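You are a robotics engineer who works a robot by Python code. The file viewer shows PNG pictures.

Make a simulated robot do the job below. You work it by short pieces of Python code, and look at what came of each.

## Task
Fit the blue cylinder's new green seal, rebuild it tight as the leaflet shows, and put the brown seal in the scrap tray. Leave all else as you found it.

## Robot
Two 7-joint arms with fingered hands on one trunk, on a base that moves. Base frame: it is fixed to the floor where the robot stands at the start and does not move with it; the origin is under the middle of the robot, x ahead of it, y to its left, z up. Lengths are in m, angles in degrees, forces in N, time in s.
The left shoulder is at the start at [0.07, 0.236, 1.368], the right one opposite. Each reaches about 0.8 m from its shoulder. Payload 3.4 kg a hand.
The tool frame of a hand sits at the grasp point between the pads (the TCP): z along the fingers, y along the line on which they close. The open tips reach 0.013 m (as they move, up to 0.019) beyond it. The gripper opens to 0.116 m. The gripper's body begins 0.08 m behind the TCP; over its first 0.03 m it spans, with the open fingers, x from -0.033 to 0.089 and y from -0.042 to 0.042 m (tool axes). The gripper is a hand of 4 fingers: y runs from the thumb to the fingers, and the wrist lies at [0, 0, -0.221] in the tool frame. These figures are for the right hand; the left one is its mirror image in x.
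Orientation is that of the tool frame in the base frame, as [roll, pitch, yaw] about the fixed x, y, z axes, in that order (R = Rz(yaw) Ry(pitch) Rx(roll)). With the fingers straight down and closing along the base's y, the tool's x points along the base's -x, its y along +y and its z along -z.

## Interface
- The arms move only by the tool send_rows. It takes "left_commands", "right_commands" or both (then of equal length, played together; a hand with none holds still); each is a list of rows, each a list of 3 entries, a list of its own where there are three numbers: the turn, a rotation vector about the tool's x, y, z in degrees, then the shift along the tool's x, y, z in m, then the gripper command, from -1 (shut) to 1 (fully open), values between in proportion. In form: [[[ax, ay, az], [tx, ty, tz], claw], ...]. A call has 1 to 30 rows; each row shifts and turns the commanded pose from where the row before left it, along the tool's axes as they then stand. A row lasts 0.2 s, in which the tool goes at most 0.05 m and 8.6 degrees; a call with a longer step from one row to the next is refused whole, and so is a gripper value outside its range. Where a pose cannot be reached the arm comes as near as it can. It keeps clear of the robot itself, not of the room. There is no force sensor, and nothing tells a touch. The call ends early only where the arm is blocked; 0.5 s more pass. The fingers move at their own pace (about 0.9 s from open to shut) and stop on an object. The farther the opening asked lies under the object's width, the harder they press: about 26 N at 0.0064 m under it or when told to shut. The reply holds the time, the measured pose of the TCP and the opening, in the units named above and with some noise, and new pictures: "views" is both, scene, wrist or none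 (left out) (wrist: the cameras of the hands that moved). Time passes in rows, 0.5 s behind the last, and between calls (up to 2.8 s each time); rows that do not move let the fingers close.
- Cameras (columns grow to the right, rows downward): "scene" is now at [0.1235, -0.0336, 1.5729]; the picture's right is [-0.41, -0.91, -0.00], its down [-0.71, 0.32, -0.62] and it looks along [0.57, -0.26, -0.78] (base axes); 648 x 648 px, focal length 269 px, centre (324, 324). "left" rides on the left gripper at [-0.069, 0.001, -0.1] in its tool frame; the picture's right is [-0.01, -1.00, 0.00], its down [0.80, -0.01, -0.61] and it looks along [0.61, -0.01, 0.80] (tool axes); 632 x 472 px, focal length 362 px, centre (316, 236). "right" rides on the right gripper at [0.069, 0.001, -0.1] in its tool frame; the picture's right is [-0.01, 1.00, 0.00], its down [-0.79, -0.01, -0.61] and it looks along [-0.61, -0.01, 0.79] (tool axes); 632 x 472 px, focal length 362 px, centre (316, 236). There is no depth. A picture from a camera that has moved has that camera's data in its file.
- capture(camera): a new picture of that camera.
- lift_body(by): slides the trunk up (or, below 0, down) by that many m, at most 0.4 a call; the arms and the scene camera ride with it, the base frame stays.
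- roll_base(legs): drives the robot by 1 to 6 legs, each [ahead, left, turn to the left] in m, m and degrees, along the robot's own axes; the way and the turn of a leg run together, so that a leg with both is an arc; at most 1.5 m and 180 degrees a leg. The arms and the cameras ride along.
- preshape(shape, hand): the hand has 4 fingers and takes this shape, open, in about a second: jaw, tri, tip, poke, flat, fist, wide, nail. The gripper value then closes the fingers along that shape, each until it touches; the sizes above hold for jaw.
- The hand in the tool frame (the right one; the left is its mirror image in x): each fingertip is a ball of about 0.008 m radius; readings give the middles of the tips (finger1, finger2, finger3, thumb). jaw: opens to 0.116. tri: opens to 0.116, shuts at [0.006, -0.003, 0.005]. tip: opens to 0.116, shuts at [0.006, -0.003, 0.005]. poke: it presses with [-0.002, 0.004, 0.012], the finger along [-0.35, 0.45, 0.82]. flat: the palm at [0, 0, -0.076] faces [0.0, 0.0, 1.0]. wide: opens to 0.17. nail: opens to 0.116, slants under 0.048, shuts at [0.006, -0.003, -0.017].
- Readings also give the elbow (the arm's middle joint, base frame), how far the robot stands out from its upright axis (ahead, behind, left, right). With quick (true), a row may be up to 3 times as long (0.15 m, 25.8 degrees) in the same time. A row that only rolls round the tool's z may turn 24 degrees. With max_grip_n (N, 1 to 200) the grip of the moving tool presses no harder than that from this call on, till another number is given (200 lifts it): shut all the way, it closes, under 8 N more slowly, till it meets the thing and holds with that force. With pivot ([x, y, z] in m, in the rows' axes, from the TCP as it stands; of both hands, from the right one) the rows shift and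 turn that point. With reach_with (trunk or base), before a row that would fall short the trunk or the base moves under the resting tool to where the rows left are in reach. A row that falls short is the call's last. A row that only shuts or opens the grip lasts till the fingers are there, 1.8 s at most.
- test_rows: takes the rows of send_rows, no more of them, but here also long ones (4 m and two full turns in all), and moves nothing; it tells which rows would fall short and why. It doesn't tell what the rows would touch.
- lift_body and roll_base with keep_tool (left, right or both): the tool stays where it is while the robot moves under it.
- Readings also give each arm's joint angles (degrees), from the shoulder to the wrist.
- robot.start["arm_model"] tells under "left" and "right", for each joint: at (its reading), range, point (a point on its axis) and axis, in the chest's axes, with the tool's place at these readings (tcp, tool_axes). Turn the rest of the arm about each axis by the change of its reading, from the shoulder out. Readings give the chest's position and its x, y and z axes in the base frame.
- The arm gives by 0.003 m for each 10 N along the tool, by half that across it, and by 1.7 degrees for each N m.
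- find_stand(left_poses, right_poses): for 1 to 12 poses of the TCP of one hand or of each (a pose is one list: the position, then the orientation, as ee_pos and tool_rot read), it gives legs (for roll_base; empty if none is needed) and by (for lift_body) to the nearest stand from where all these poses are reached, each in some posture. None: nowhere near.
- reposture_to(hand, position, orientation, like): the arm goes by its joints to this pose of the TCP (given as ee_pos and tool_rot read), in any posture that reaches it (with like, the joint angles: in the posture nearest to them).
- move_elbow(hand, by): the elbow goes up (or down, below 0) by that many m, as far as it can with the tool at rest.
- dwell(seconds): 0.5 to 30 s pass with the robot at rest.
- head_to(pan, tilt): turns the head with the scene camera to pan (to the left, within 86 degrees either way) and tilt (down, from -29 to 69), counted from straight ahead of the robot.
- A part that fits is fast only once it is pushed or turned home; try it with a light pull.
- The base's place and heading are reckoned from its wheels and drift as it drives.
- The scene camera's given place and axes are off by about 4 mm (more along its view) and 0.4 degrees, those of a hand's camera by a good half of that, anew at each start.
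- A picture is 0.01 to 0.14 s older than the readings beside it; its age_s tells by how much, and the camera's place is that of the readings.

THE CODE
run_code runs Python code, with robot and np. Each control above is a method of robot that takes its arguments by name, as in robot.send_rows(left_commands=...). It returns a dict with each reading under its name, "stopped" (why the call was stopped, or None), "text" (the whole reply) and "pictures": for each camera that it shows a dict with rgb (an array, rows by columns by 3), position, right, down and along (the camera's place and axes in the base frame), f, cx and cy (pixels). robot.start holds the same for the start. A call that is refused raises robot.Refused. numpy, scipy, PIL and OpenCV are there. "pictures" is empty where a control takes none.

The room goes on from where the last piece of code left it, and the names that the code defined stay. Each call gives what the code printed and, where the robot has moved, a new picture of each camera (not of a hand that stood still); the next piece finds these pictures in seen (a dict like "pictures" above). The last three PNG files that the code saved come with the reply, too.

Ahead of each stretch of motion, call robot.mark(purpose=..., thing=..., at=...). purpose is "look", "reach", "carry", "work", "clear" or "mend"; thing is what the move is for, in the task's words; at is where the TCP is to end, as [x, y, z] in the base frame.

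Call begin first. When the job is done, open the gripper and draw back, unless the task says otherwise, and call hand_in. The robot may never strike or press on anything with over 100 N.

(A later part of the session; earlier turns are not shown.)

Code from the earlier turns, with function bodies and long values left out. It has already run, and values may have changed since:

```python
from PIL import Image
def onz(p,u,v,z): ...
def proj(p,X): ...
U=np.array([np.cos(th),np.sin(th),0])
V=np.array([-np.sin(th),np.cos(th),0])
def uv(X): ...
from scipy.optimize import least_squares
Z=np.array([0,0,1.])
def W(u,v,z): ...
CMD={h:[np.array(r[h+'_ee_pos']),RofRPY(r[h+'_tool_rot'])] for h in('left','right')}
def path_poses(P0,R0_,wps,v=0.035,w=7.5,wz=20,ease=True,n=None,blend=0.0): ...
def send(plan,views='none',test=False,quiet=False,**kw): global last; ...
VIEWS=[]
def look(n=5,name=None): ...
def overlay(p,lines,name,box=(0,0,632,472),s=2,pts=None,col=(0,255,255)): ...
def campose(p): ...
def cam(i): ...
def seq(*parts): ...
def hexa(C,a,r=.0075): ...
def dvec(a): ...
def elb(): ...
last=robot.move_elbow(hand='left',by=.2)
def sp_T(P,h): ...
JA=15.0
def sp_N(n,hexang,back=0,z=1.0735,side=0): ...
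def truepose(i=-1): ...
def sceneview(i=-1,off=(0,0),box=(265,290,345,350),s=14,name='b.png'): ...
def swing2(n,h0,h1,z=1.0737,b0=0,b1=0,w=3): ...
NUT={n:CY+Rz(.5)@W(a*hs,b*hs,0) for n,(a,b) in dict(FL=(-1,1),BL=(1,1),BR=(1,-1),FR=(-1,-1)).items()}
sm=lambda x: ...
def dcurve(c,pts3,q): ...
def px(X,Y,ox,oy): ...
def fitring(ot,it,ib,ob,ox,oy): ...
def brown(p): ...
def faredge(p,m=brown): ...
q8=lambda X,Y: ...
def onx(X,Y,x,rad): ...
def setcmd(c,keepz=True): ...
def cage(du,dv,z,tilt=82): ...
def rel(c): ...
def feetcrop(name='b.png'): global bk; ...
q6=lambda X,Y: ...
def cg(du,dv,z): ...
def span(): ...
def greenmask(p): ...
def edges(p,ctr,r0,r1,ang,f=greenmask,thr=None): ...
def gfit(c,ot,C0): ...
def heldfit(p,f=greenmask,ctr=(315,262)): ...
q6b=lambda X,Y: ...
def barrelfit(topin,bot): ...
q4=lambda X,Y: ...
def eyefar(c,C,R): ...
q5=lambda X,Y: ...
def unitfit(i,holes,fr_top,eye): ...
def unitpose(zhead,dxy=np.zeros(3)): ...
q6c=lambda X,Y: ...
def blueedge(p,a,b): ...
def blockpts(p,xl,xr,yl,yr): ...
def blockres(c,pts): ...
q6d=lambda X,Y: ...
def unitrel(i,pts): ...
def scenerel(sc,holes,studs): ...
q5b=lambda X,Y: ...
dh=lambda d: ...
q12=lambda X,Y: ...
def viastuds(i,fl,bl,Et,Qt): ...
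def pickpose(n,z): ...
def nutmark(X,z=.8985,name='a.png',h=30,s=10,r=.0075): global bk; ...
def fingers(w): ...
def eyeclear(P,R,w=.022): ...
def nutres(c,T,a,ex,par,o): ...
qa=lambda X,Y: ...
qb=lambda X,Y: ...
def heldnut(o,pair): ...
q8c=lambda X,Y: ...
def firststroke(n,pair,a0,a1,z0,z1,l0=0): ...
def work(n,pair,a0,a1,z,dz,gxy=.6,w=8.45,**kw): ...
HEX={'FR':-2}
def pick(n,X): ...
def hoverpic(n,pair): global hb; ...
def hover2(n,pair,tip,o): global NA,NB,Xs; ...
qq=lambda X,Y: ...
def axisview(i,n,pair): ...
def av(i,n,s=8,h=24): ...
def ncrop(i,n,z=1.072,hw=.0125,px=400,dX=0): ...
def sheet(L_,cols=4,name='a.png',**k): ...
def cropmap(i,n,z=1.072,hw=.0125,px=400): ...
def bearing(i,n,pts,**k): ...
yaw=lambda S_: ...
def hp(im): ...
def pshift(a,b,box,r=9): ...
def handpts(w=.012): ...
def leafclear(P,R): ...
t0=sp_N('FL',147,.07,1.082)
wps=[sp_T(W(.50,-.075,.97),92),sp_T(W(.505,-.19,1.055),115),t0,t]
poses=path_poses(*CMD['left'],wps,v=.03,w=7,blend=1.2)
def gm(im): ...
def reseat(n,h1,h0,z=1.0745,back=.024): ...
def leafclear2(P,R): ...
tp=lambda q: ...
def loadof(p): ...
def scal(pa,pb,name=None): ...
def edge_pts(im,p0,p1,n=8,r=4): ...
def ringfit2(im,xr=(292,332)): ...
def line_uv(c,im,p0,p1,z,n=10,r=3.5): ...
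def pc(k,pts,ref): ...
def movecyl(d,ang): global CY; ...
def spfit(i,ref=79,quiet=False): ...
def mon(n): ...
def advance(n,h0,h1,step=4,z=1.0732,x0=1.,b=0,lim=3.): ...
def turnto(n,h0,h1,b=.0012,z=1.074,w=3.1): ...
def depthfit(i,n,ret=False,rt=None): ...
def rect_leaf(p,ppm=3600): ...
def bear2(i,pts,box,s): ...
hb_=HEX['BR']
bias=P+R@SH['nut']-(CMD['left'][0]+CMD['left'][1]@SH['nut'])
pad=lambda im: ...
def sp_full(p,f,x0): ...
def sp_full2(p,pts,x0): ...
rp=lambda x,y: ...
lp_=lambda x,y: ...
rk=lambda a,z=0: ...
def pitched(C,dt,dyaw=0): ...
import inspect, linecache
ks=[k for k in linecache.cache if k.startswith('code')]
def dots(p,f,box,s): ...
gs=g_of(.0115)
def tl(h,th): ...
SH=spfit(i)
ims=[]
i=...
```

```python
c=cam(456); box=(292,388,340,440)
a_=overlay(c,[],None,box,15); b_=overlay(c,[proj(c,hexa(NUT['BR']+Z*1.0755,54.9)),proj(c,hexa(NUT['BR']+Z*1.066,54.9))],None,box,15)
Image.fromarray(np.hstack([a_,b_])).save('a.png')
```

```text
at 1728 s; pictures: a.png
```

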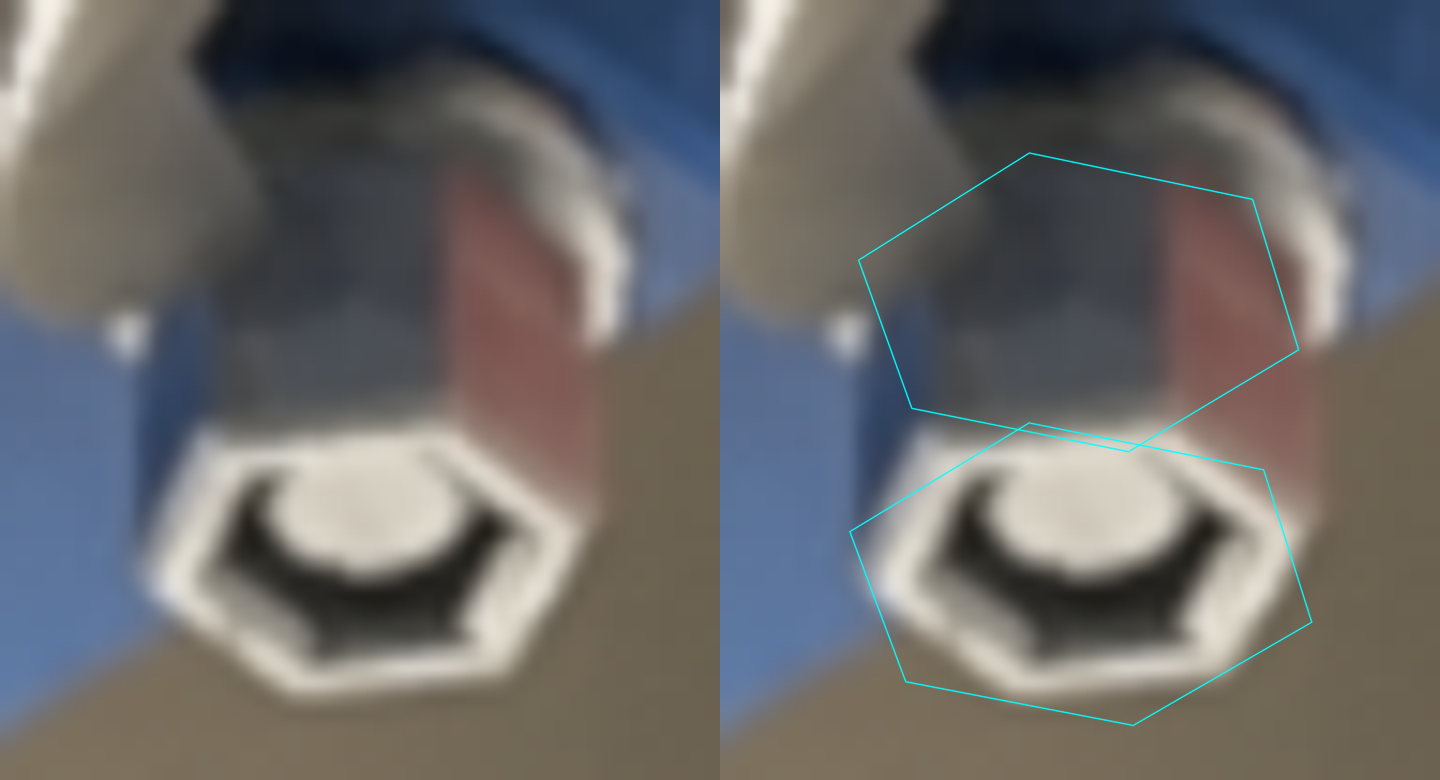

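```python
def hexfit(c,pts,z=1.0750):
    Q=np.array([uv(onz(c,*p,z))[:2] for p in pts])
    def res(x):
        a=np.arctan2(Q[:,1]-x[1],Q[:,0]-x[0]); kk=np.round((a-x[2])/(np.pi/3)); t=x[2]+kk*np.pi/3
        return ((Q-x[:2]-x[3]*np.c_[np.cos(t),np.sin(t)])*1000).ravel()
    m=Q.mean(0); s=least_squares(res,[m[0],m[1],np.arctan2(*(Q[0]-m)[::-1]),.0075],x_scale=[1e-3,1e-3,.1,1e-3]); print('centre',s.x[:2].round(4),'corner bearing',round(np.degrees(s.x[2])%60,1),'r',round(s.x[3]*1000,1),'rms',round(float(np.sqrt((s.fun**2).mean())),2)); return s.x
hexfit(c,[(292+x/15,388+y/15) for x,y in [(205,425),(448,415),(598,520),(510,680),(300,700),(142,585)]])
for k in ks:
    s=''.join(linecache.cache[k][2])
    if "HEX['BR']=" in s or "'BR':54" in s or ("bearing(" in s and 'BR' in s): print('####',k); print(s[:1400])
```

```text
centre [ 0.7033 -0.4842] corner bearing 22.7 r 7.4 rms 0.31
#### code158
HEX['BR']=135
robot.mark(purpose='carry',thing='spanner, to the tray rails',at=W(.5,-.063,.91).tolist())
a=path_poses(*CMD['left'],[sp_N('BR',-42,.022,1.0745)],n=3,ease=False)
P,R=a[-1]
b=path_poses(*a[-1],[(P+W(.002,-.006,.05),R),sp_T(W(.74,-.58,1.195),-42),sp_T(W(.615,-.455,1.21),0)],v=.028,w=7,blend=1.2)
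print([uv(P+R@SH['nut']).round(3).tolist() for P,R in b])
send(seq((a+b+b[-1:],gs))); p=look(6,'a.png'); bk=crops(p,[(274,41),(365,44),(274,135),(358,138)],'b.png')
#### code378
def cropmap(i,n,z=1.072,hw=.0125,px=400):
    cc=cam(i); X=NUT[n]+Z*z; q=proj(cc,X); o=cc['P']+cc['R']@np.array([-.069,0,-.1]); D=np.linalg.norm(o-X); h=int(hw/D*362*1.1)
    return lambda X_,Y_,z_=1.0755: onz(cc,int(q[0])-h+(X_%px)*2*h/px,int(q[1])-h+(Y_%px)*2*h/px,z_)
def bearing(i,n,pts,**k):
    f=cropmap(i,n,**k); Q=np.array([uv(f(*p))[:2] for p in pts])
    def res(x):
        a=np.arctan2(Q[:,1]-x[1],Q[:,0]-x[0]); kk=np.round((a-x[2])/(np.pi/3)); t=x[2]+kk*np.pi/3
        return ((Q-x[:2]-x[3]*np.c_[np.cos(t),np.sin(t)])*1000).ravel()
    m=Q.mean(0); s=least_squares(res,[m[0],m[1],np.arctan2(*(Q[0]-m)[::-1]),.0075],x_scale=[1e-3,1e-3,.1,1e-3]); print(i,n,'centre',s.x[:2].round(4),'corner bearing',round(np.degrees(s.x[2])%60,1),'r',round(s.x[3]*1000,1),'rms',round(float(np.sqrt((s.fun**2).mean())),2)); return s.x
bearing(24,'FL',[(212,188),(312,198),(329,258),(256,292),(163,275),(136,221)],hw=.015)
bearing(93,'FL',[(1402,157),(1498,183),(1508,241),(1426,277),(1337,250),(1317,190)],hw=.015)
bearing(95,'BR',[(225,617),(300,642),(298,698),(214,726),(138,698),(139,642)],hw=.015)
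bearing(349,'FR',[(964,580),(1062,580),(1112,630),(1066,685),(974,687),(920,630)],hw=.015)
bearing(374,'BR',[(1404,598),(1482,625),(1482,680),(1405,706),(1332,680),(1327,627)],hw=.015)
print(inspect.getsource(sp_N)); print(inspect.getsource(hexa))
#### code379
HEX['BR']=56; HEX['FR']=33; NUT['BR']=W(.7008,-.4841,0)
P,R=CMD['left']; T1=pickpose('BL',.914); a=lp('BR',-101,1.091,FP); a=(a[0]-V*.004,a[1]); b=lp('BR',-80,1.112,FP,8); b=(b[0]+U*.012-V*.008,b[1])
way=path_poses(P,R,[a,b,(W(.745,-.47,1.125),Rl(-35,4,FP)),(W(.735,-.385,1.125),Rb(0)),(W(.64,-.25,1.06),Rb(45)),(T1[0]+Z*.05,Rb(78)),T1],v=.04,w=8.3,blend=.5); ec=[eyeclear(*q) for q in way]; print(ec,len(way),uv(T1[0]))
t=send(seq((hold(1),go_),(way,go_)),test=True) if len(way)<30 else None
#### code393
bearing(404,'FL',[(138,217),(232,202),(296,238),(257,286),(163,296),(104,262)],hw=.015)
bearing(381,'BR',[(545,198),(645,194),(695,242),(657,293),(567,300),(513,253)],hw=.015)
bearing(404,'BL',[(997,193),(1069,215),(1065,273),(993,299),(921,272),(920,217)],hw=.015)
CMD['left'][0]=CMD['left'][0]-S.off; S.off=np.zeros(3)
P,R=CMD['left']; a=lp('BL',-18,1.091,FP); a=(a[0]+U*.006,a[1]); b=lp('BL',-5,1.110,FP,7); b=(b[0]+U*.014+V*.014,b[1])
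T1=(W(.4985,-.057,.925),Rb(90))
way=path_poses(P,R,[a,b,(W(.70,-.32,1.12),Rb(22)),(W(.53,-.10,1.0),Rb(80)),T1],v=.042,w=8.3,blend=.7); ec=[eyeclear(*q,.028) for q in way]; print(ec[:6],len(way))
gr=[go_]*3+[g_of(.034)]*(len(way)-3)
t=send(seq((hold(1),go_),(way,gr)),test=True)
at 1728 s; pictures: none, as the robot has not moved
```

```python
vis=[]
for i in range(345,460):
    try:
        VIEWS[i].setdefault('load',20); P,R=campose(VIEWS[i]); p=VIEWS[i]
        for n in('BR','FR'):
            q=proj(p,NUT[n]+Z*1.0755); 
            if 30<q[0]<600 and 20<q[1]<445 and np.linalg.norm(np.array(p['position'])-NUT[n]-Z*1.0755)<.25: vis.append((i,n,q.round().tolist()))
    except Exception as e: print(i,e)
print(vis)
```

```text
[(347, 'BR', [317.0, 203.0]), (347, 'FR', [309.0, 295.0]), (348, 'BR', [312.0, 233.0]), (348, 'FR', [305.0, 326.0]), (349, 'BR', [314.0, 243.0]), (349, 'FR', [306.0, 338.0]), (350, 'BR', [307.0, 249.0]), (350, 'FR', [467.0, 235.0]), (351, 'BR', [321.0, 247.0]), (351, 'FR', [275.0, 317.0]), (352, 'BR', [316.0, 247.0]), (352, 'FR', [270.0, 319.0]), (353, 'BR', [321.0, 250.0]), (353, 'FR', [275.0, 321.0]), (354, 'BR', [313.0, 242.0]), (354, 'FR', [269.0, 314.0]), (355, 'BR', [319.0, 246.0]), (355, 'FR', [272.0, 317.0]), (356, 'BR', [320.0, 251.0]), (356, 'FR', [274.0, 321.0]), (357, 'BR', [305.0, 257.0]), (357, 'FR', [466.0, 244.0]), (358, 'BR', [322.0, 252.0]), (358, 'FR', [275.0, 323.0]), (359, 'BR', [306.0, 261.0]), (359, 'FR', [468.0, 247.0]), (360, 'BR', [316.0, 252.0]), (360, 'FR', [269.0, 323.0]), (361, 'BR', [307.0, 258.0]), (361, 'FR', [467.0, 245.0]), (362, 'BR', [317.0, 251.0]), (362, 'FR', [270.0, 323.0]), (363, 'BR', [311.0, 259.0]), (363, 'FR', [473.0, 246.0]), (364, 'BR', [316.0, 255.0]), (364, 'FR', [270.0, 325.0]), (365, 'BR', [308.0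, 260.0]), (365, 'FR', [469.0, 247.0]), (366, 'BR', [319.0, 252.0]), (366, 'FR', [272.0, 323.0]), (367, 'BR', [309.0, 258.0]), (367, 'FR', [470.0, 245.0]), (368, 'BR', [317.0, 256.0]), (368, 'FR', [271.0, 326.0]), (369, 'BR', [309.0, 262.0]), (369, 'FR', [468.0, 249.0]), (370, 'BR', [317.0, 253.0]), (370, 'FR', [270.0, 323.0]), (371, 'BR', [308.0, 265.0]), (371, 'FR', [467.0, 252.0]), (372, 'BR', [315.0, 254.0]), (372, 'FR', [268.0, 325.0]), (373, 'BR', [306.0, 260.0]), (373, 'FR', [467.0, 248.0]), (374, 'BR', [319.0, 252.0]), (374, 'FR', [272.0, 323.0]), (375, 'BR', [307.0, 268.0]), (375, 'FR', [467.0, 254.0]), (378, 'BR', [337.0, 288.0]), (378, 'FR', [231.0, 297.0]), (379, 'BR', [339.0, 330.0]), (379, 'FR', [225.0, 338.0]), (380, 'BR', [340.0, 323.0]), (380, 'FR', [225.0, 332.0]), (381, 'BR', [345.0, 340.0]), (381, 'FR', [225.0, 349.0]), (382, 'BR', [477.0, 211.0]), (382, 'FR', [470.0, 300.0]), (383, 'BR', [295.0, 319.0]), (383, 'FR', [173.0, 302.0]), (384, 'BR', [295.0, 327.0]), (384, 'FR', [173.0, 312.0]), (385, 'BR', [296.0, 324.0]), (385, 'FR', [172.0, 308.0]), (386, 'BR', [294.0, 327.0]), (386, 'FR', [170.0, 311.0]), (387, 'BR', [296.0, 326.0]), (387, 'FR', [173.0, 310.0]), (388, 'BR', [294.0, 328.0]), (388, 'FR', [169.0, 312.0]), (389, 'BR', [294.0, 331.0]), (389, 'FR', [170.0, 315.0]), (390, 'BR', [478.0, 223.0]), (390, 'FR', [469.0, 310.0]), (391, 'BR', [297.0, 332.0]), (391, 'FR', [172.0, 316.0]), (392, 'BR', [473.0, 220.0]), (392, 'FR', [466.0, 307.0]), (393, 'BR', [293.0, 329.0]), (393, 'FR', [168.0, 313.0]), (394, 'BR', [477.0, 227.0]), (394, 'FR', [468.0, 312.0]), (395, 'BR', [297.0, 327.0]), (395, 'FR', [171.0, 311.0]), (396, 'BR', [474.0, 225.0]), (396, 'FR', [466.0, 311.0]), (397, 'BR', [292.0, 330.0]), (397, 'FR', [166.0, 313.0]), (398, 'BR', [478.0, 225.0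]), (398, 'FR', [468.0, 311.0]), (399, 'BR', [294.0, 331.0]), (399, 'FR', [169.0, 315.0]), (400, 'BR', [476.0, 225.0]), (400, 'FR', [467.0, 310.0]), (401, 'BR', [297.0, 332.0]), (401, 'FR', [172.0, 315.0]), (402, 'BR', [479.0, 228.0]), (402, 'FR', [469.0, 313.0]), (403, 'BR', [292.0, 331.0]), (403, 'FR', [166.0, 315.0]), (404, 'BR', [480.0, 222.0]), (404, 'FR', [470.0, 309.0]), (456, 'BR', [317.0, 427.0])]
at 1728 s; pictures: none, as the robot has not moved
```

```python
LL=[(381,'BR'),(383,'BR'),(397,'BR'),(401,'BR'),(403,'BR'),(456,'BR'),(381,'FR'),(349,'FR')]
sheet(LL,cols=4,px=360,hw=.015)
for i,n in LL: depthfit(i,n,rt=3.1)
```

```text
381 BR ang 53 centre [ 0.7008 -0.4846] bearing 57.1 r 6.12 depth 1.79 tip r 3.1 side 0.04 score 0.4
383 BR ang 61 centre [ 0.7015 -0.4859] bearing 59.2 r 5.45 depth 1.21 tip r 3.1 side 0.09 score 0.26
397 BR ang 63 centre [ 0.6997 -0.4842] bearing 26.0 r 7.02 depth 3.91 tip r 3.1 side 0.35 score 0.21
401 BR ang 63 centre [ 0.6993 -0.4855] bearing 40.5 r 6.93 depth 3.3 tip r 3.1 side -1.54 score 0.21
403 BR ang 63 centre [ 0.7019 -0.4837] bearing 29.2 r 6.69 depth 3.38 tip r 3.1 side 1.05 score 0.16
456 BR ang 55 centre [ 0.7036 -0.4839] bearing 22.0 r 6.2 depth 1.75 tip r 3.1 side -0.01 score 0.52
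381 FR ang 55 centre [ 0.6417 -0.478 ] bearing 13.5 r 6.19 depth 2.17 tip r 3.1 side 0.29 score 0.2
349 FR ang 53 centre [ 0.6429 -0.4858] bearing 35.7 r 6.31 depth 1.14 tip r 3.1 side -0.11 score 0.3
at 1728 s; pictures: a.png
```

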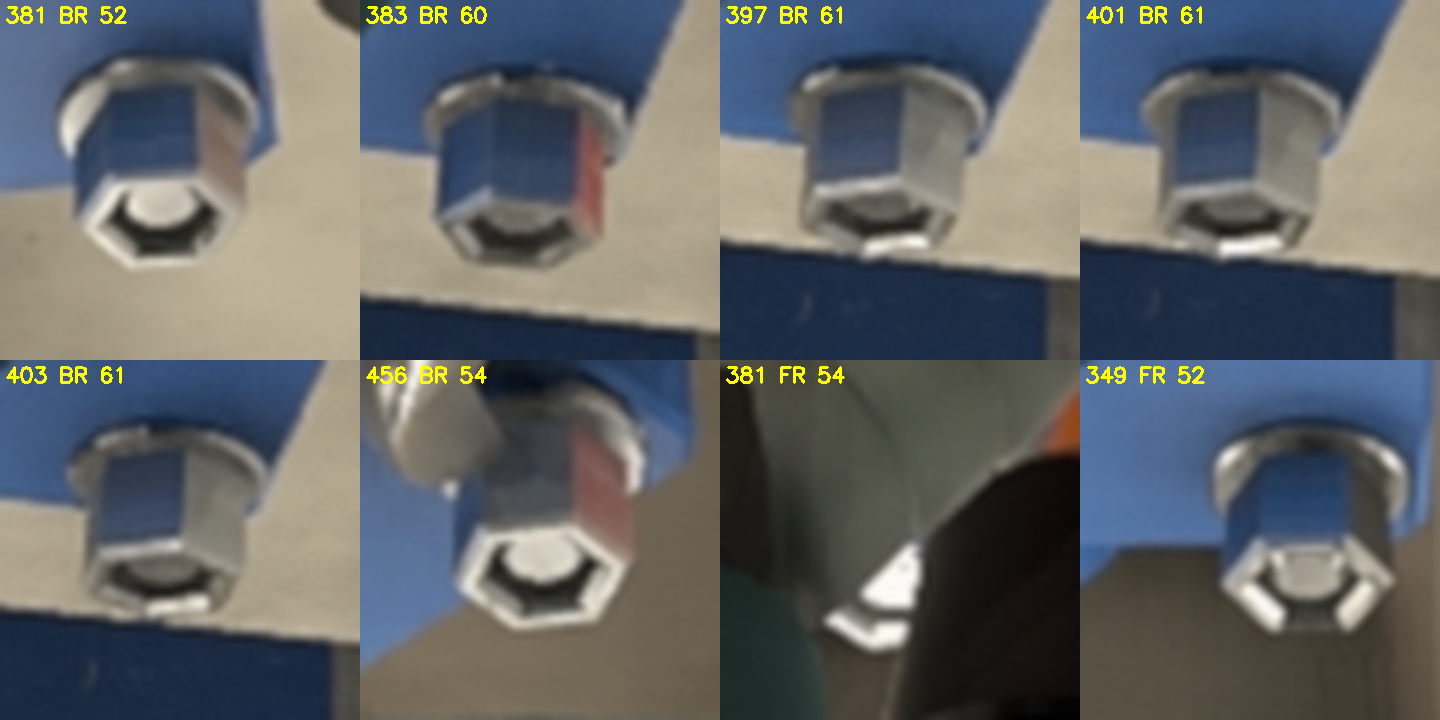

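```python
HEX['BR']=22.4; NUT['BR']=W(.7033,-.4842,0)
sheet([(i,'FR') for i in(351,356,366,374,375,378,379,380,382,383,391,397,400,403,404)],cols=5,px=280,hw=.016)
```

```text
at 1728 s; pictures: a.png
```

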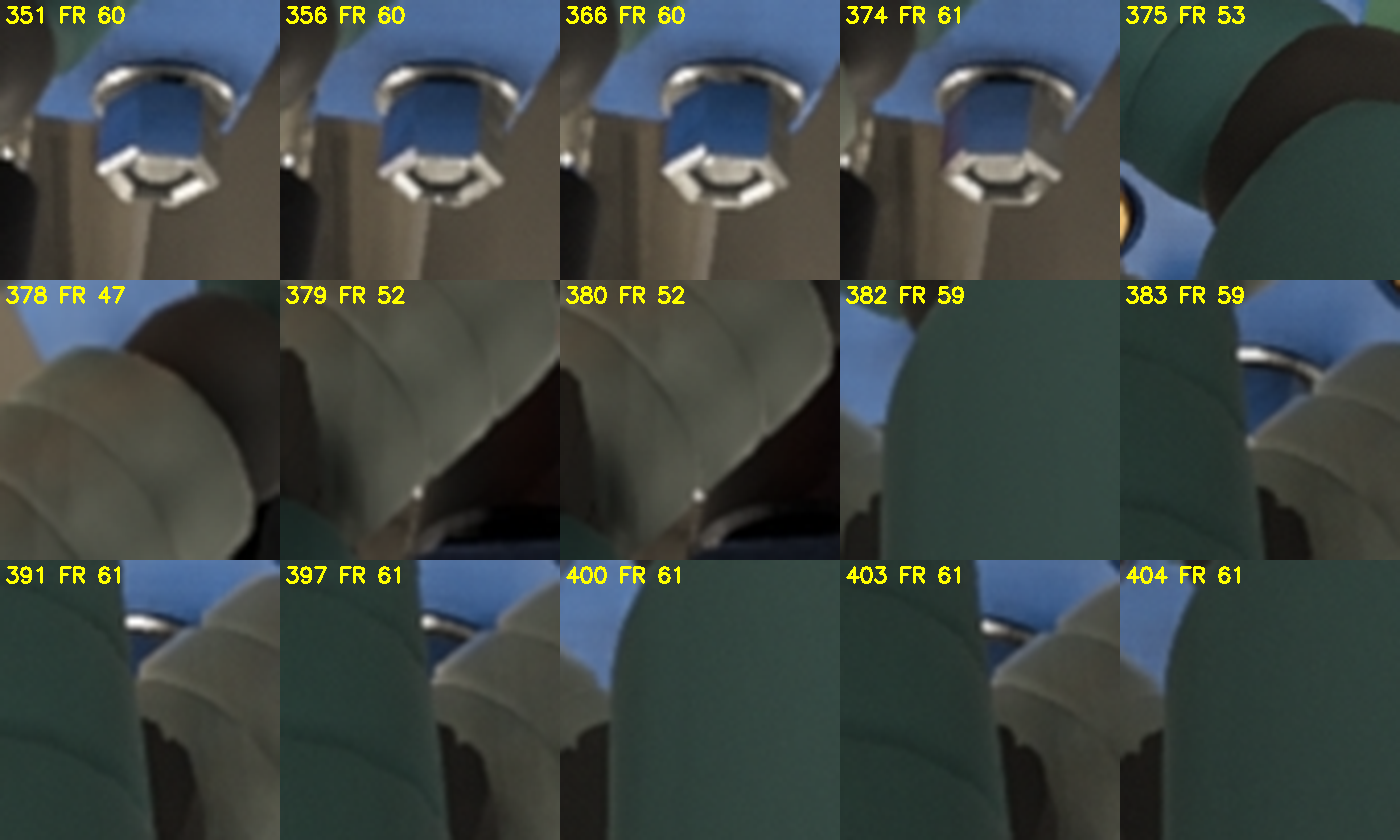

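```python
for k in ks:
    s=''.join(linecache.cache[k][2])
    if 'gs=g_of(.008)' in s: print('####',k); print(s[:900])
for i in range(407,452):
    if 'S' in VIEWS[i]: print(i,VIEWS[i]['S']['px'][:2].round(1).tolist(),VIEWS[i]['w'],VIEWS[i]['tilt'].round(1).tolist(),round(VIEWS[i]['lag'],1),end=' | ')
print()
depthfit(374,'FR',rt=3.1); depthfit(372,'FR',rt=3.1)
P,R=truepose(451); bias=P-VIEWS[451]['cmd'][0]; print('bias at 451',uv(bias)*1000)
hb_=22.4
t0=sp_N('BR',hb_,.026,1.0755)
wps=[sp_T(W(.53,-.075,.965),88),sp_T(W(.68,-.16,1.06),68),sp_T(W(.80,-.30,1.085),42),sp_N('BR',hb_+6,.045,1.095,side=.035),t0]
poses=path_poses(*CMD['left'],wps,v=.032,w=7,blend=1.1); print(len(poses),[uv(P+R@SH['nut']).round(3).tolist() for P,R in poses],min(eyeclear(*q,.012) for q in poses))
tt=send(seq((poses,gs)),test=True)
tt=send(seq((poses[3::4]+[t0,sp_N('BR',hb_,0)]+swing2('BR',hb_,-60,w=7),gs)),test=True)
```

```text
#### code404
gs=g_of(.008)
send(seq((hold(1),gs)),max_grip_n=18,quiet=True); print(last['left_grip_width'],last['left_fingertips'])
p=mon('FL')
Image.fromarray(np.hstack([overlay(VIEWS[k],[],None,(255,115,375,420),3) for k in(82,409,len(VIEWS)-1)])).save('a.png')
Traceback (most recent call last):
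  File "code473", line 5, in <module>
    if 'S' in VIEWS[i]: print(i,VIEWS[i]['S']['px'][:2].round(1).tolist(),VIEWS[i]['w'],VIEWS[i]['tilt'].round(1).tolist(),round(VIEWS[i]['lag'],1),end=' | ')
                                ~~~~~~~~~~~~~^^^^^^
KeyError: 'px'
at 1728 s; pictures: none, as the robot has not moved
```

```python
for i in range(407,452):
    q=VIEWS[i]
    if 'S' in q and 'px' in q['S']: print(i,q['S']['px'][:2].round(1).tolist(),q['w'],q['tilt'].round(1).tolist(),round(q['lag'],1),end=' | ')
print()
depthfit(374,'FR',rt=3.1); depthfit(372,'FR',rt=3.1)
P,R=truepose(451); bias=P-VIEWS[451]['cmd'][0]; print('bias at 451',uv(bias)*1000)
hb_=22.4
t0=sp_N('BR',hb_,.026,1.0755)
wps=[sp_T(W(.53,-.075,.965),88),sp_T(W(.68,-.16,1.06),68),sp_T(W(.80,-.30,1.085),42),sp_N('BR',hb_+6,.045,1.095,side=.035),t0]
poses=path_poses(*CMD['left'],wps,v=.032,w=7,blend=1.1); print(len(poses),[uv(P+R@SH['nut']).round(3).tolist() for P,R in poses],min(eyeclear(*q,.012) for q in poses))
tt=send(seq((poses,gs)),test=True)
tt=send(seq((poses[3::4]+[t0,sp_N('BR',hb_,0)]+swing2('BR',hb_,-60,w=7),gs)),test=True)
```

```text
Traceback (most recent call last):
  File "code474", line 3, in <module>
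    if 'S' in q and 'px' in q['S']: print(i,q['S']['px'][:2].round(1).tolist(),q['w'],q['tilt'].round(1).tolist(),round(q['lag'],1),end=' | ')
                                                                                      ~^^^^^^^^
KeyError: 'tilt'
at 1728 s; pictures: none, as the robot has not moved
```

```python
for i in range(407,452):
    q=VIEWS[i]
    if 'S' in q and 'px' in q['S']: print(i,q['S']['px'][:2].round(1).tolist(),q['w'],np.round(q.get('tilt',0),1).tolist(),round(q.get('lag',0),1),end=' | ')
print()
depthfit(374,'FR',rt=3.1); depthfit(372,'FR',rt=3.1)
P,R=truepose(451); bias=P-VIEWS[451]['cmd'][0]; print('bias at 451',uv(bias)*1000)
hb_=22.4
t0=sp_N('BR',hb_,.026,1.0755)
wps=[sp_T(W(.53,-.075,.965),88),sp_T(W(.68,-.16,1.06),68),sp_T(W(.80,-.30,1.085),42),sp_N('BR',hb_+6,.045,1.095,side=.035),t0]
poses=path_poses(*CMD['left'],wps,v=.032,w=7,blend=1.1); print(len(poses),[uv(P+R@SH['nut']).round(3).tolist() for P,R in poses],min(eyeclear(*q,.012) for q in poses))
tt=send(seq((poses,gs)),test=True)
tt=send(seq((poses[3::4]+[t0,sp_N('BR',hb_,0)]+swing2('BR',hb_,-60,w=7),gs)),test=True)
```

```text
423 [1.2, -6.8] 0.0111 0 0 | 424 [1.6, -10.3] 0.0107 [3.1, 0.3] -0.2 | 425 [1.1, -8.2] 0.0114 [2.8, -0.7] 0.3 | 426 [0.4, -8.0] 0.0113 [2.6, -0.7] 1.2 | 427 [0.5, -8.0] 0.0114 [2.7, -0.6] 1.1 | 428 [0.8, -7.4] 0.0114 [2.6, -0.7] 0.4 | 429 [0.9, -8.0] 0.0114 [2.6, -0.5] 0.7 | 430 [0.4, -8.0] 0.0114 [2.8, -0.4] 0.4 | 431 [-0.2, -9.5] 0.0115 [3.0, 0.0] 0.5 | 432 [-0.6, -9.0] 0.0115 [2.8, 0.1] 1.8 | 433 [-14.4, -9.1] 0.0109 [0.5, 1.5] 7.4 | 434 [0.9, -9.2] 0.0116 [3.4, -1.0] -0.5 | 435 [0.9, -9.4] 0.0115 [3.5, -0.8] -0.4 | 436 [1.8, -8.6] 0.0116 [3.5, -0.9] 0.2 | 437 [1.8, -8.8] 0.0116 [3.3, -1.0] 1.0 | 438 [1.9, -9.2] 0.012 [3.5, -0.6] 0.3 | 439 [1.9, -9.3] 0.012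 [3.4, -0.7] -0.1 | 440 [1.4, -9.1] 0.012 [3.4, -0.6] 0.2 | 441 [1.4, -9.1] 0.012 [3.4, -0.5] 0.7 | 442 [0.8, -9.2] 0.0119 [3.4, -0.4] 1.3 | 443 [0.8, -9.4] 0.012 [3.3, -0.5] 0.5 | 444 [0.9, -8.7] 0.012 [2.7, -0.6] 0.7 | 445 [-0.2, -9.1] 0.0116 [2.8, -0.4] 1.2 | 446 [-0.2, -10.3] 0.0116 [3.0, -0.1] 0.1 | 447 [-0.4, -10.4] 0.0116 [3.1, 0.0] 1.6 | 448 [-3.2, -8.7] 0.0117 [1.7, 0.3] 3.3 | 449 [-9.3, -9.4] 0.0107 [0.5, 0.9] 5.1 | 450 [0.3, -9.6] 0.0116 [3.0, -0.6] -0.3 | 451 [2.3, -9.2] 0.0116 [3.2, -0.9] -0.6 | 
374 FR ang 63 centre [ 0.6434 -0.4855] bearing 22.4 r 6.48 depth 0.91 tip r 3.1 side -0.96 score 0.26
372 FR ang 62 centre [ 0.6446 -0.4843] bearing 48.4 r 6.91 depth 0.54 tip r 3.1 side -0.07 score 0.26
bias at 451 [ 1.6291  0.5952 -1.3731]
22 [[0.503, -0.183, 0.961], [0.515, -0.193, 0.967], [0.533, -0.205, 0.972], [0.546, -0.217, 0.988], [0.563, -0.23, 1.004], [0.58, -0.243, 1.019], [0.597, -0.255, 1.034], [0.613, -0.267, 1.049], [0.63, -0.28, 1.062], [0.643, -0.296, 1.071], [0.655, -0.315, 1.076], [0.666, -0.333, 1.08], [0.678, -0.351, 1.084], [0.691, -0.369, 1.089], [0.702, -0.386, 1.092], [0.708, -0.399, 1.094], [0.711, -0.41, 1.095], [0.715, -0.42, 1.096], [0.72, -0.43, 1.095], [0.724, -0.446, 1.089], [0.725, -0.465, 1.082], [0.726, -0.475, 1.077]] 99.1
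every row is in reach
left fingertips at the last pose, as now bent (base frame): [[0.755, -0.615, 1.07], [0.717, -0.621, 1.06], [0.716, -0.632, 1.059], [0.751, -0.643, 1.069]]
every row is in reach
left fingertips at the last pose, as now bent (base frame): [[0.606, -0.774, 1.066], [0.595, -0.737, 1.057], [0.584, -0.738, 1.057], [0.578, -0.774, 1.066]]
at 1728 s; pictures: scene
```

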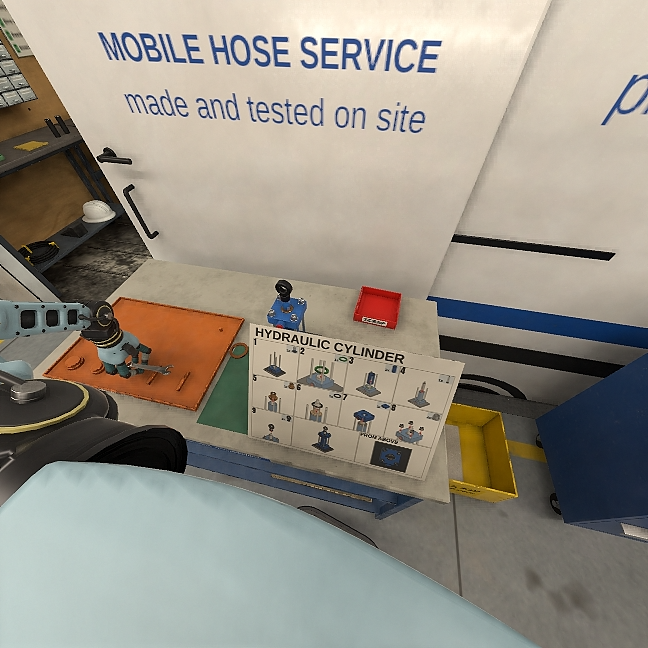

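```python
wps=[sp_T(W(.53,-.075,.965),88),sp_T(W(.69,-.16,1.06),68),sp_T(W(.825,-.30,1.085),42),sp_N('BR',hb_+5,.052,1.088,side=.035),t0]
poses=path_poses(*CMD['left'],wps,v=.032,w=7,blend=1.1); print(len(poses),[uv(P+R@SH['nut']).round(3).tolist() for P,R in poses[-9:]])
tt=send(seq((poses,gs)),test=True)
if 'every row' in tt['text']:
    robot.mark(purpose='reach',thing='back-right flange nut, with the spanner',at=[float(x) for x in sp_N('BR',hb_)[0]])
    send(seq((poses+poses[-1:],gs))); elb(); p=mon('BR'); SH=spfit(len(VIEWS)-1); sceneview(off=(-.9,-3.55),box=(272,275,322,322),s=20,name='a.png')
```

```text
23 [[0.717, -0.373, 1.09], [0.727, -0.389, 1.092], [0.729, -0.4, 1.093], [0.728, -0.41, 1.092], [0.728, -0.418, 1.091], [0.729, -0.428, 1.089], [0.729, -0.444, 1.085], [0.727, -0.464, 1.08], [0.726, -0.475, 1.077]]
every row is in reach
left fingertips at the last pose, as now bent (base frame): [[0.754, -0.615, 1.07], [0.717, -0.621, 1.06], [0.716, -0.632, 1.06], [0.751, -0.643, 1.069]]
left uvz [ 0.8524 -0.4529  1.0657] err mm [-0.9  0.8 -2.3] rot err [ 0.18 -0.21  0.43] w 0.0141 q [74.9, 34.9, -77.0, 49.2, -113.9, 68.8, -53.3] chest z 1.3653 
elbow [ 0.488 -0.356  1.308] wrist [ 0.778 -0.463  1.274] forearm-leaflet 0.156
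view 466
  cmd 22.4 jaw 24.9 lag [-2.4  0.6 -0. ] seat-nut [  22.8    6.9 1072.9] ring px [1.8 0.6] tips [ 14.    4.9  -5.5 -14.1] tilt [ 3.2 -1.1]
466 [('IN', [4.0, -1.8], 0.83), ('CO', [4.3, -2.4], 0.79), ('BE', [4.9, -3.0], 0.75)] ring [1.75 0.58 0.26] rot [-0.08 -1.11 -0.88] seat [119.4  -3.5 -49.7]
jaw seat [ 0.725  -0.4744  1.0729]
at 1734 s; pictures: scene, left, a.png
```

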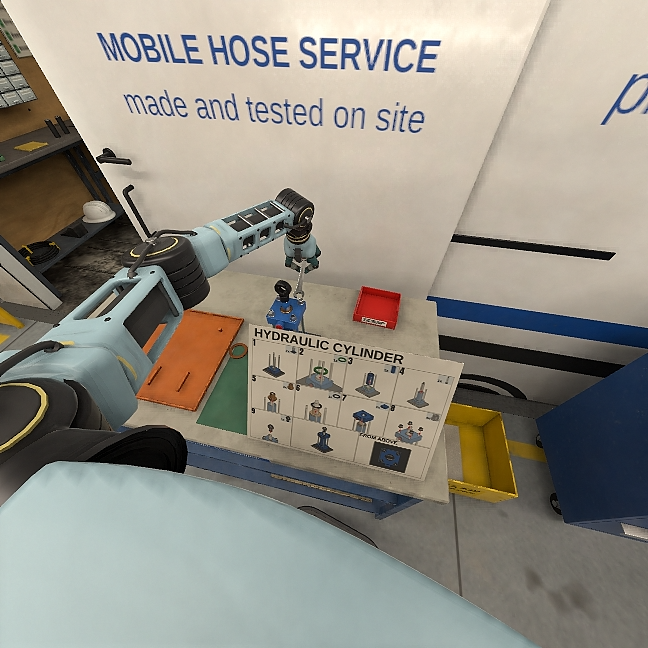

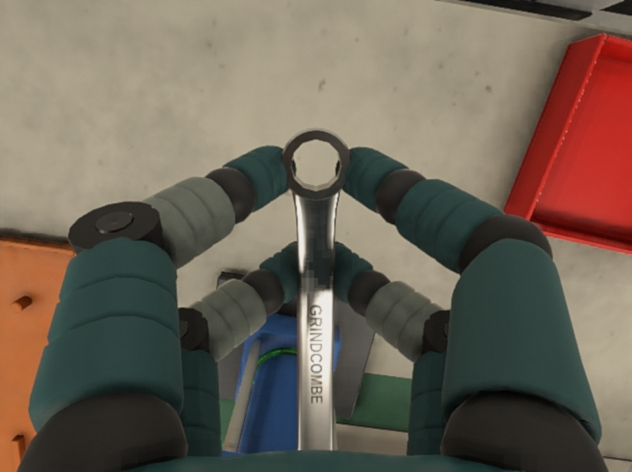

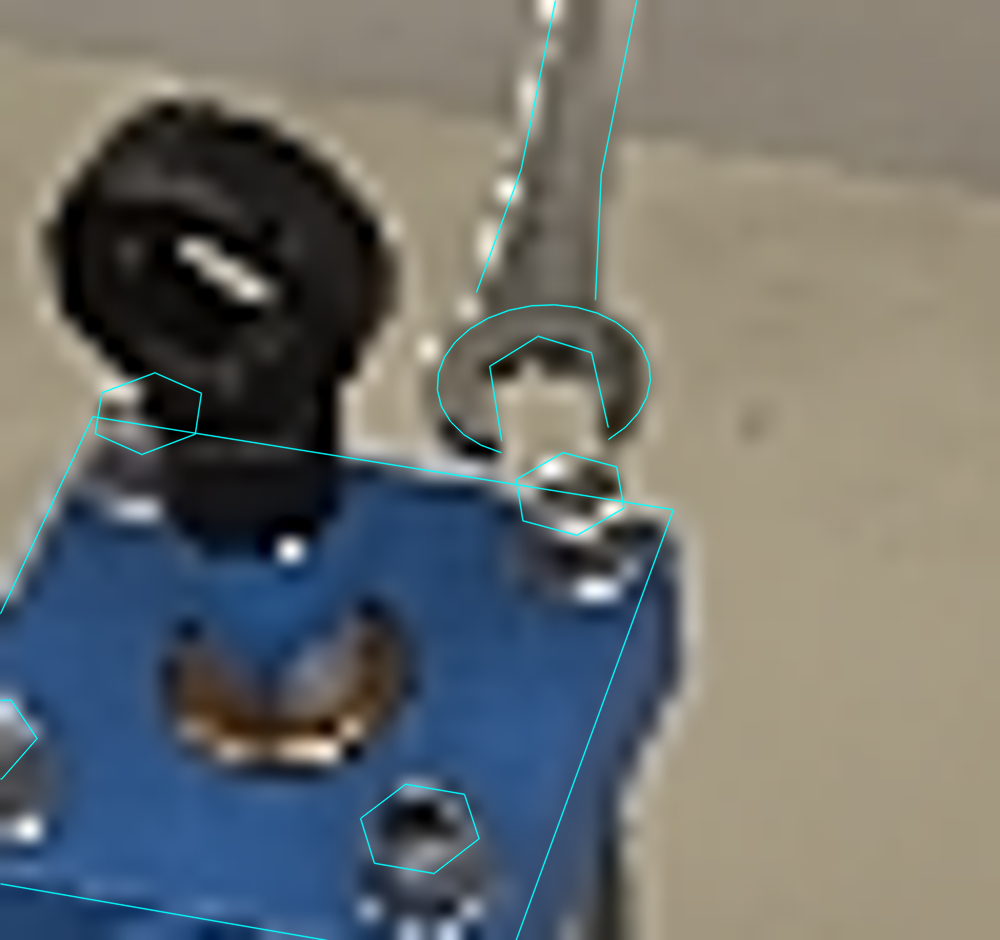

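```python
P,R=truepose(); bias=P+R@SH['nut']-(CMD['left'][0]+CMD['left'][1]@SH['nut']); print(uv(bias)*1000)
robot.mark(purpose='work',thing='tighten the back-right flange nut with the spanner',at=[float(x) for x in sp_N('BR',-10)[0]])
on=path_poses(*CMD['left'],[sp_N('BR',hb_,.019,1.074),sp_N('BR',hb_,.0105,1.074)],v=.005)
send(seq((on,gs)),quiet=True); p=mon('BR'); sceneview(off=(-.9,-3.55),box=(282,282,318,318),s=24,name='a.png')
def seaterr(n,h): e=(truepose()[0]+truepose()[1]@VIEWS[-1]['S']['nut']-NUT[n]); return np.round([e@dvec(h)*1000,e@dvec(h+90)*1000],1)
print(seaterr('BR',hb_))
```

```text
[-0.7045 -0.1163 -1.8652]
view 467
  cmd 22.4 jaw 24.1 lag [2.9 1.3 0.9] seat-nut [  13.     3.  1073.8] ring px [1.7 0.8] tips [ 14.    4.9  -5.5 -14.1] tilt [ 3.2 -1.1]
jaw seat [ 0.716  -0.4802  1.074 ]
[13.3 -0.5]
at 1736 s; pictures: scene, left, a.png
```

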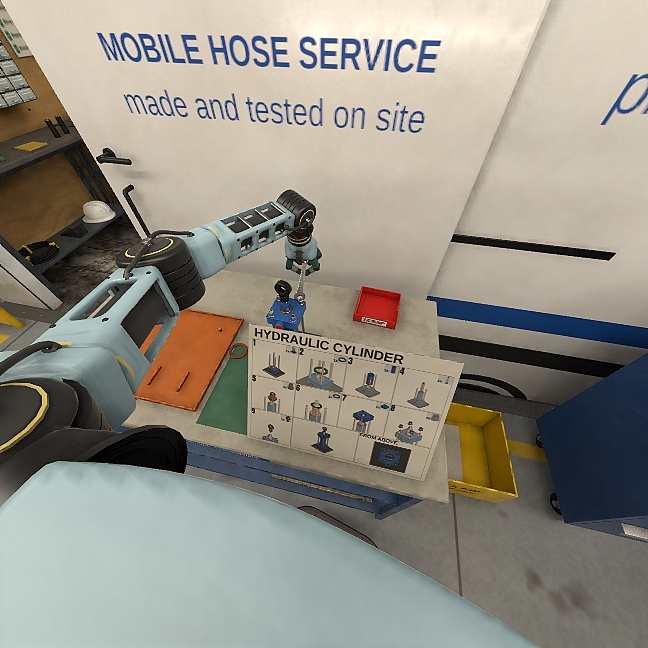

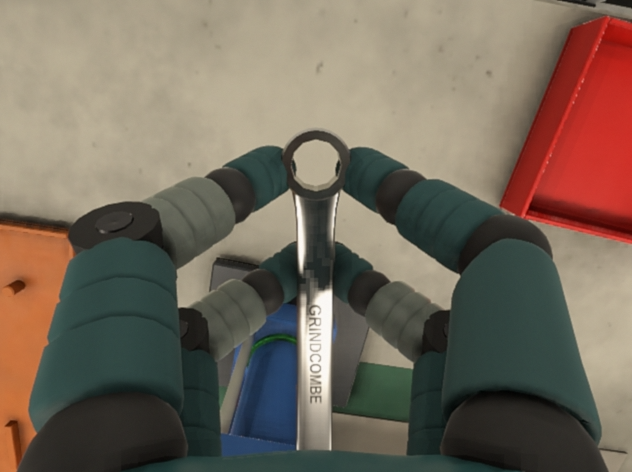

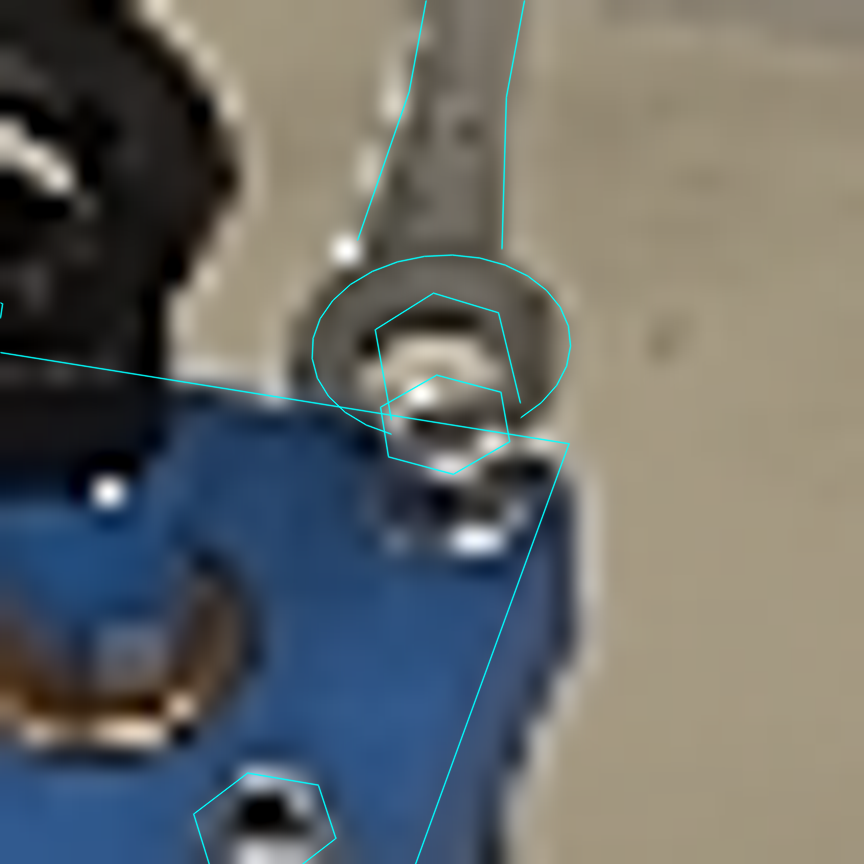

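```python
on=path_poses(*CMD['left'],[sp_N('BR',hb_,.0045,1.0737,side=-.0005)],n=2,ease=False)
send(seq((on,gs)),quiet=True); p=mon('BR'); e=seaterr('BR',hb_); print(e)
if e[0]<8.5 and abs(p['S']['px'][1]-.8)<1.5:
    on=path_poses(*CMD['left'],[sp_N('BR',hb_,-.0007,1.0737,side=-.0005)],n=2,ease=False)
    send(seq((on,gs)),quiet=True); p=mon('BR'); print(seaterr('BR',hb_))
sceneview(off=(-.9,-3.55),box=(282,282,318,318),s=24,name='a.png')
```

```text
view 468
  cmd 22.4 jaw 23.4 lag [2.  1.  1.8] seat-nut [   6.5    1.3 1074.7] ring px [1.7 0.5] tips [ 14.    6.2  -5.5 -14.1] tilt [ 3.1 -1.1]
[ 6.6 -0.4]
view 469
  cmd 22.4 jaw 23.1 lag [2.5 1.4 0.3] seat-nut [   1.9    0.1 1073. ] ring px [1.6 0.5] tips [ 14.    6.2  -5.5 -14.1] tilt [ 3.1 -1.1]
[ 1.9 -0.4]
jaw seat [ 0.7053 -0.4849  1.0729]
at 1737 s; pictures: scene, left, a.png
```

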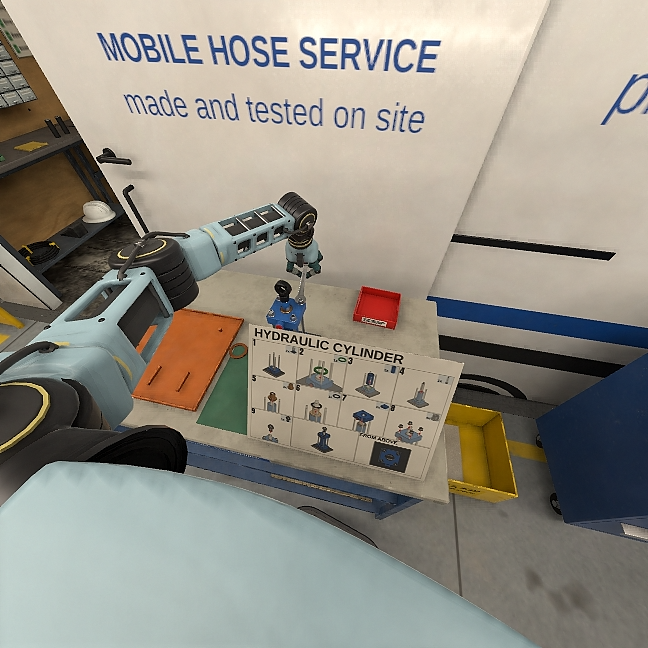

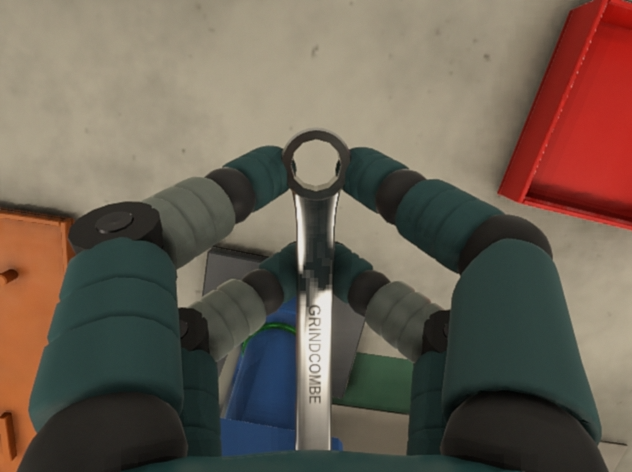

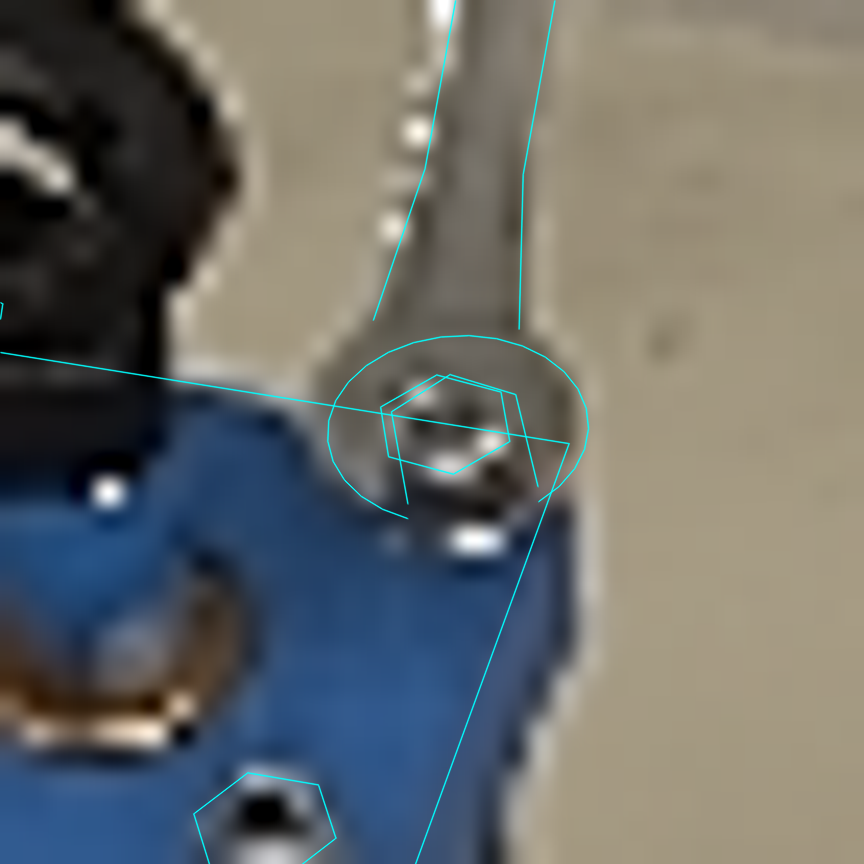

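```python
bias=bias+dvec(hb_)*.0015+dvec(hb_+90)*.0003+Z*.0006
h=advance('BR',hb_,hb_-42,step=6,z=1.0737,x0=1.7,b=.0005,lim=3.5); print(h)
sceneview(off=(-.9,-3.55),box=(282,282,330,318),s=24,name='a.png')
```

```text
view 470
  cmd 16.4 jaw 16.9 lag [0.4 0.2 1.4] seat-nut [   1.     0.1 1074.4] ring px [2.5 0.1] tips [ 14.    6.2  -5.5 -14.1] tilt [ 3.4 -1.3]
view 471
  cmd 10.4 jaw 11.2 lag [ 0.5  0.8 -0.4] seat-nut [   1.1   -0.3 1073.1] ring px [1.2 0. ] tips [ 14.    6.2  -5.5 -14.1] tilt [ 3.6 -1.3]
view 472
  cmd 4.4 jaw 4.7 lag [ 0.5 -0.5  0.9] seat-nut [   1.    -0.1 1074.1] ring px [1.  0.4] tips [ 14.    6.2  -5.5 -14.1] tilt [ 3.2 -1.2]
view 473
  cmd -1.6 jaw -0.8 lag [-0.2  0.5 -0.9] seat-nut [   0.5    0.3 1073.2] ring px [ 0.5 -0.5] tips [ 14.    6.2  -5.5 -14.1] tilt [ 3.6 -1.4]
view 474
  cmd -7.6 jaw -6.9 lag [1.8 0.5 0.7] seat-nut [   2.3   -0.  1074. ] ring px [0.8 0.6] tips [ 14.    6.2  -5.5 -14.1] tilt [ 3.1 -1.3]
view 475
  cmd -13.6 jaw -13.0 lag [0.8 0.4 0.8] seat-nut [   1.6    0.  1073.6] ring px [ 1.1 -0.3] tips [ 14.    6.2  -5.5 -14.1] tilt [ 3.7 -1.7]
view 476
  cmd -19.6 jaw -19.0 lag [0.7 0.3 2.4] seat-nut [   1.5   -0.6 1075. ] ring px [ 1.3 -0.1] tips [ 14.    6.2  -5.5 -14.1] tilt [ 3.4 -1.6]
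-19.6
jaw seat [ 0.7037 -0.4859  1.0767]
at 1746 s; pictures: scene, left, a.png
```

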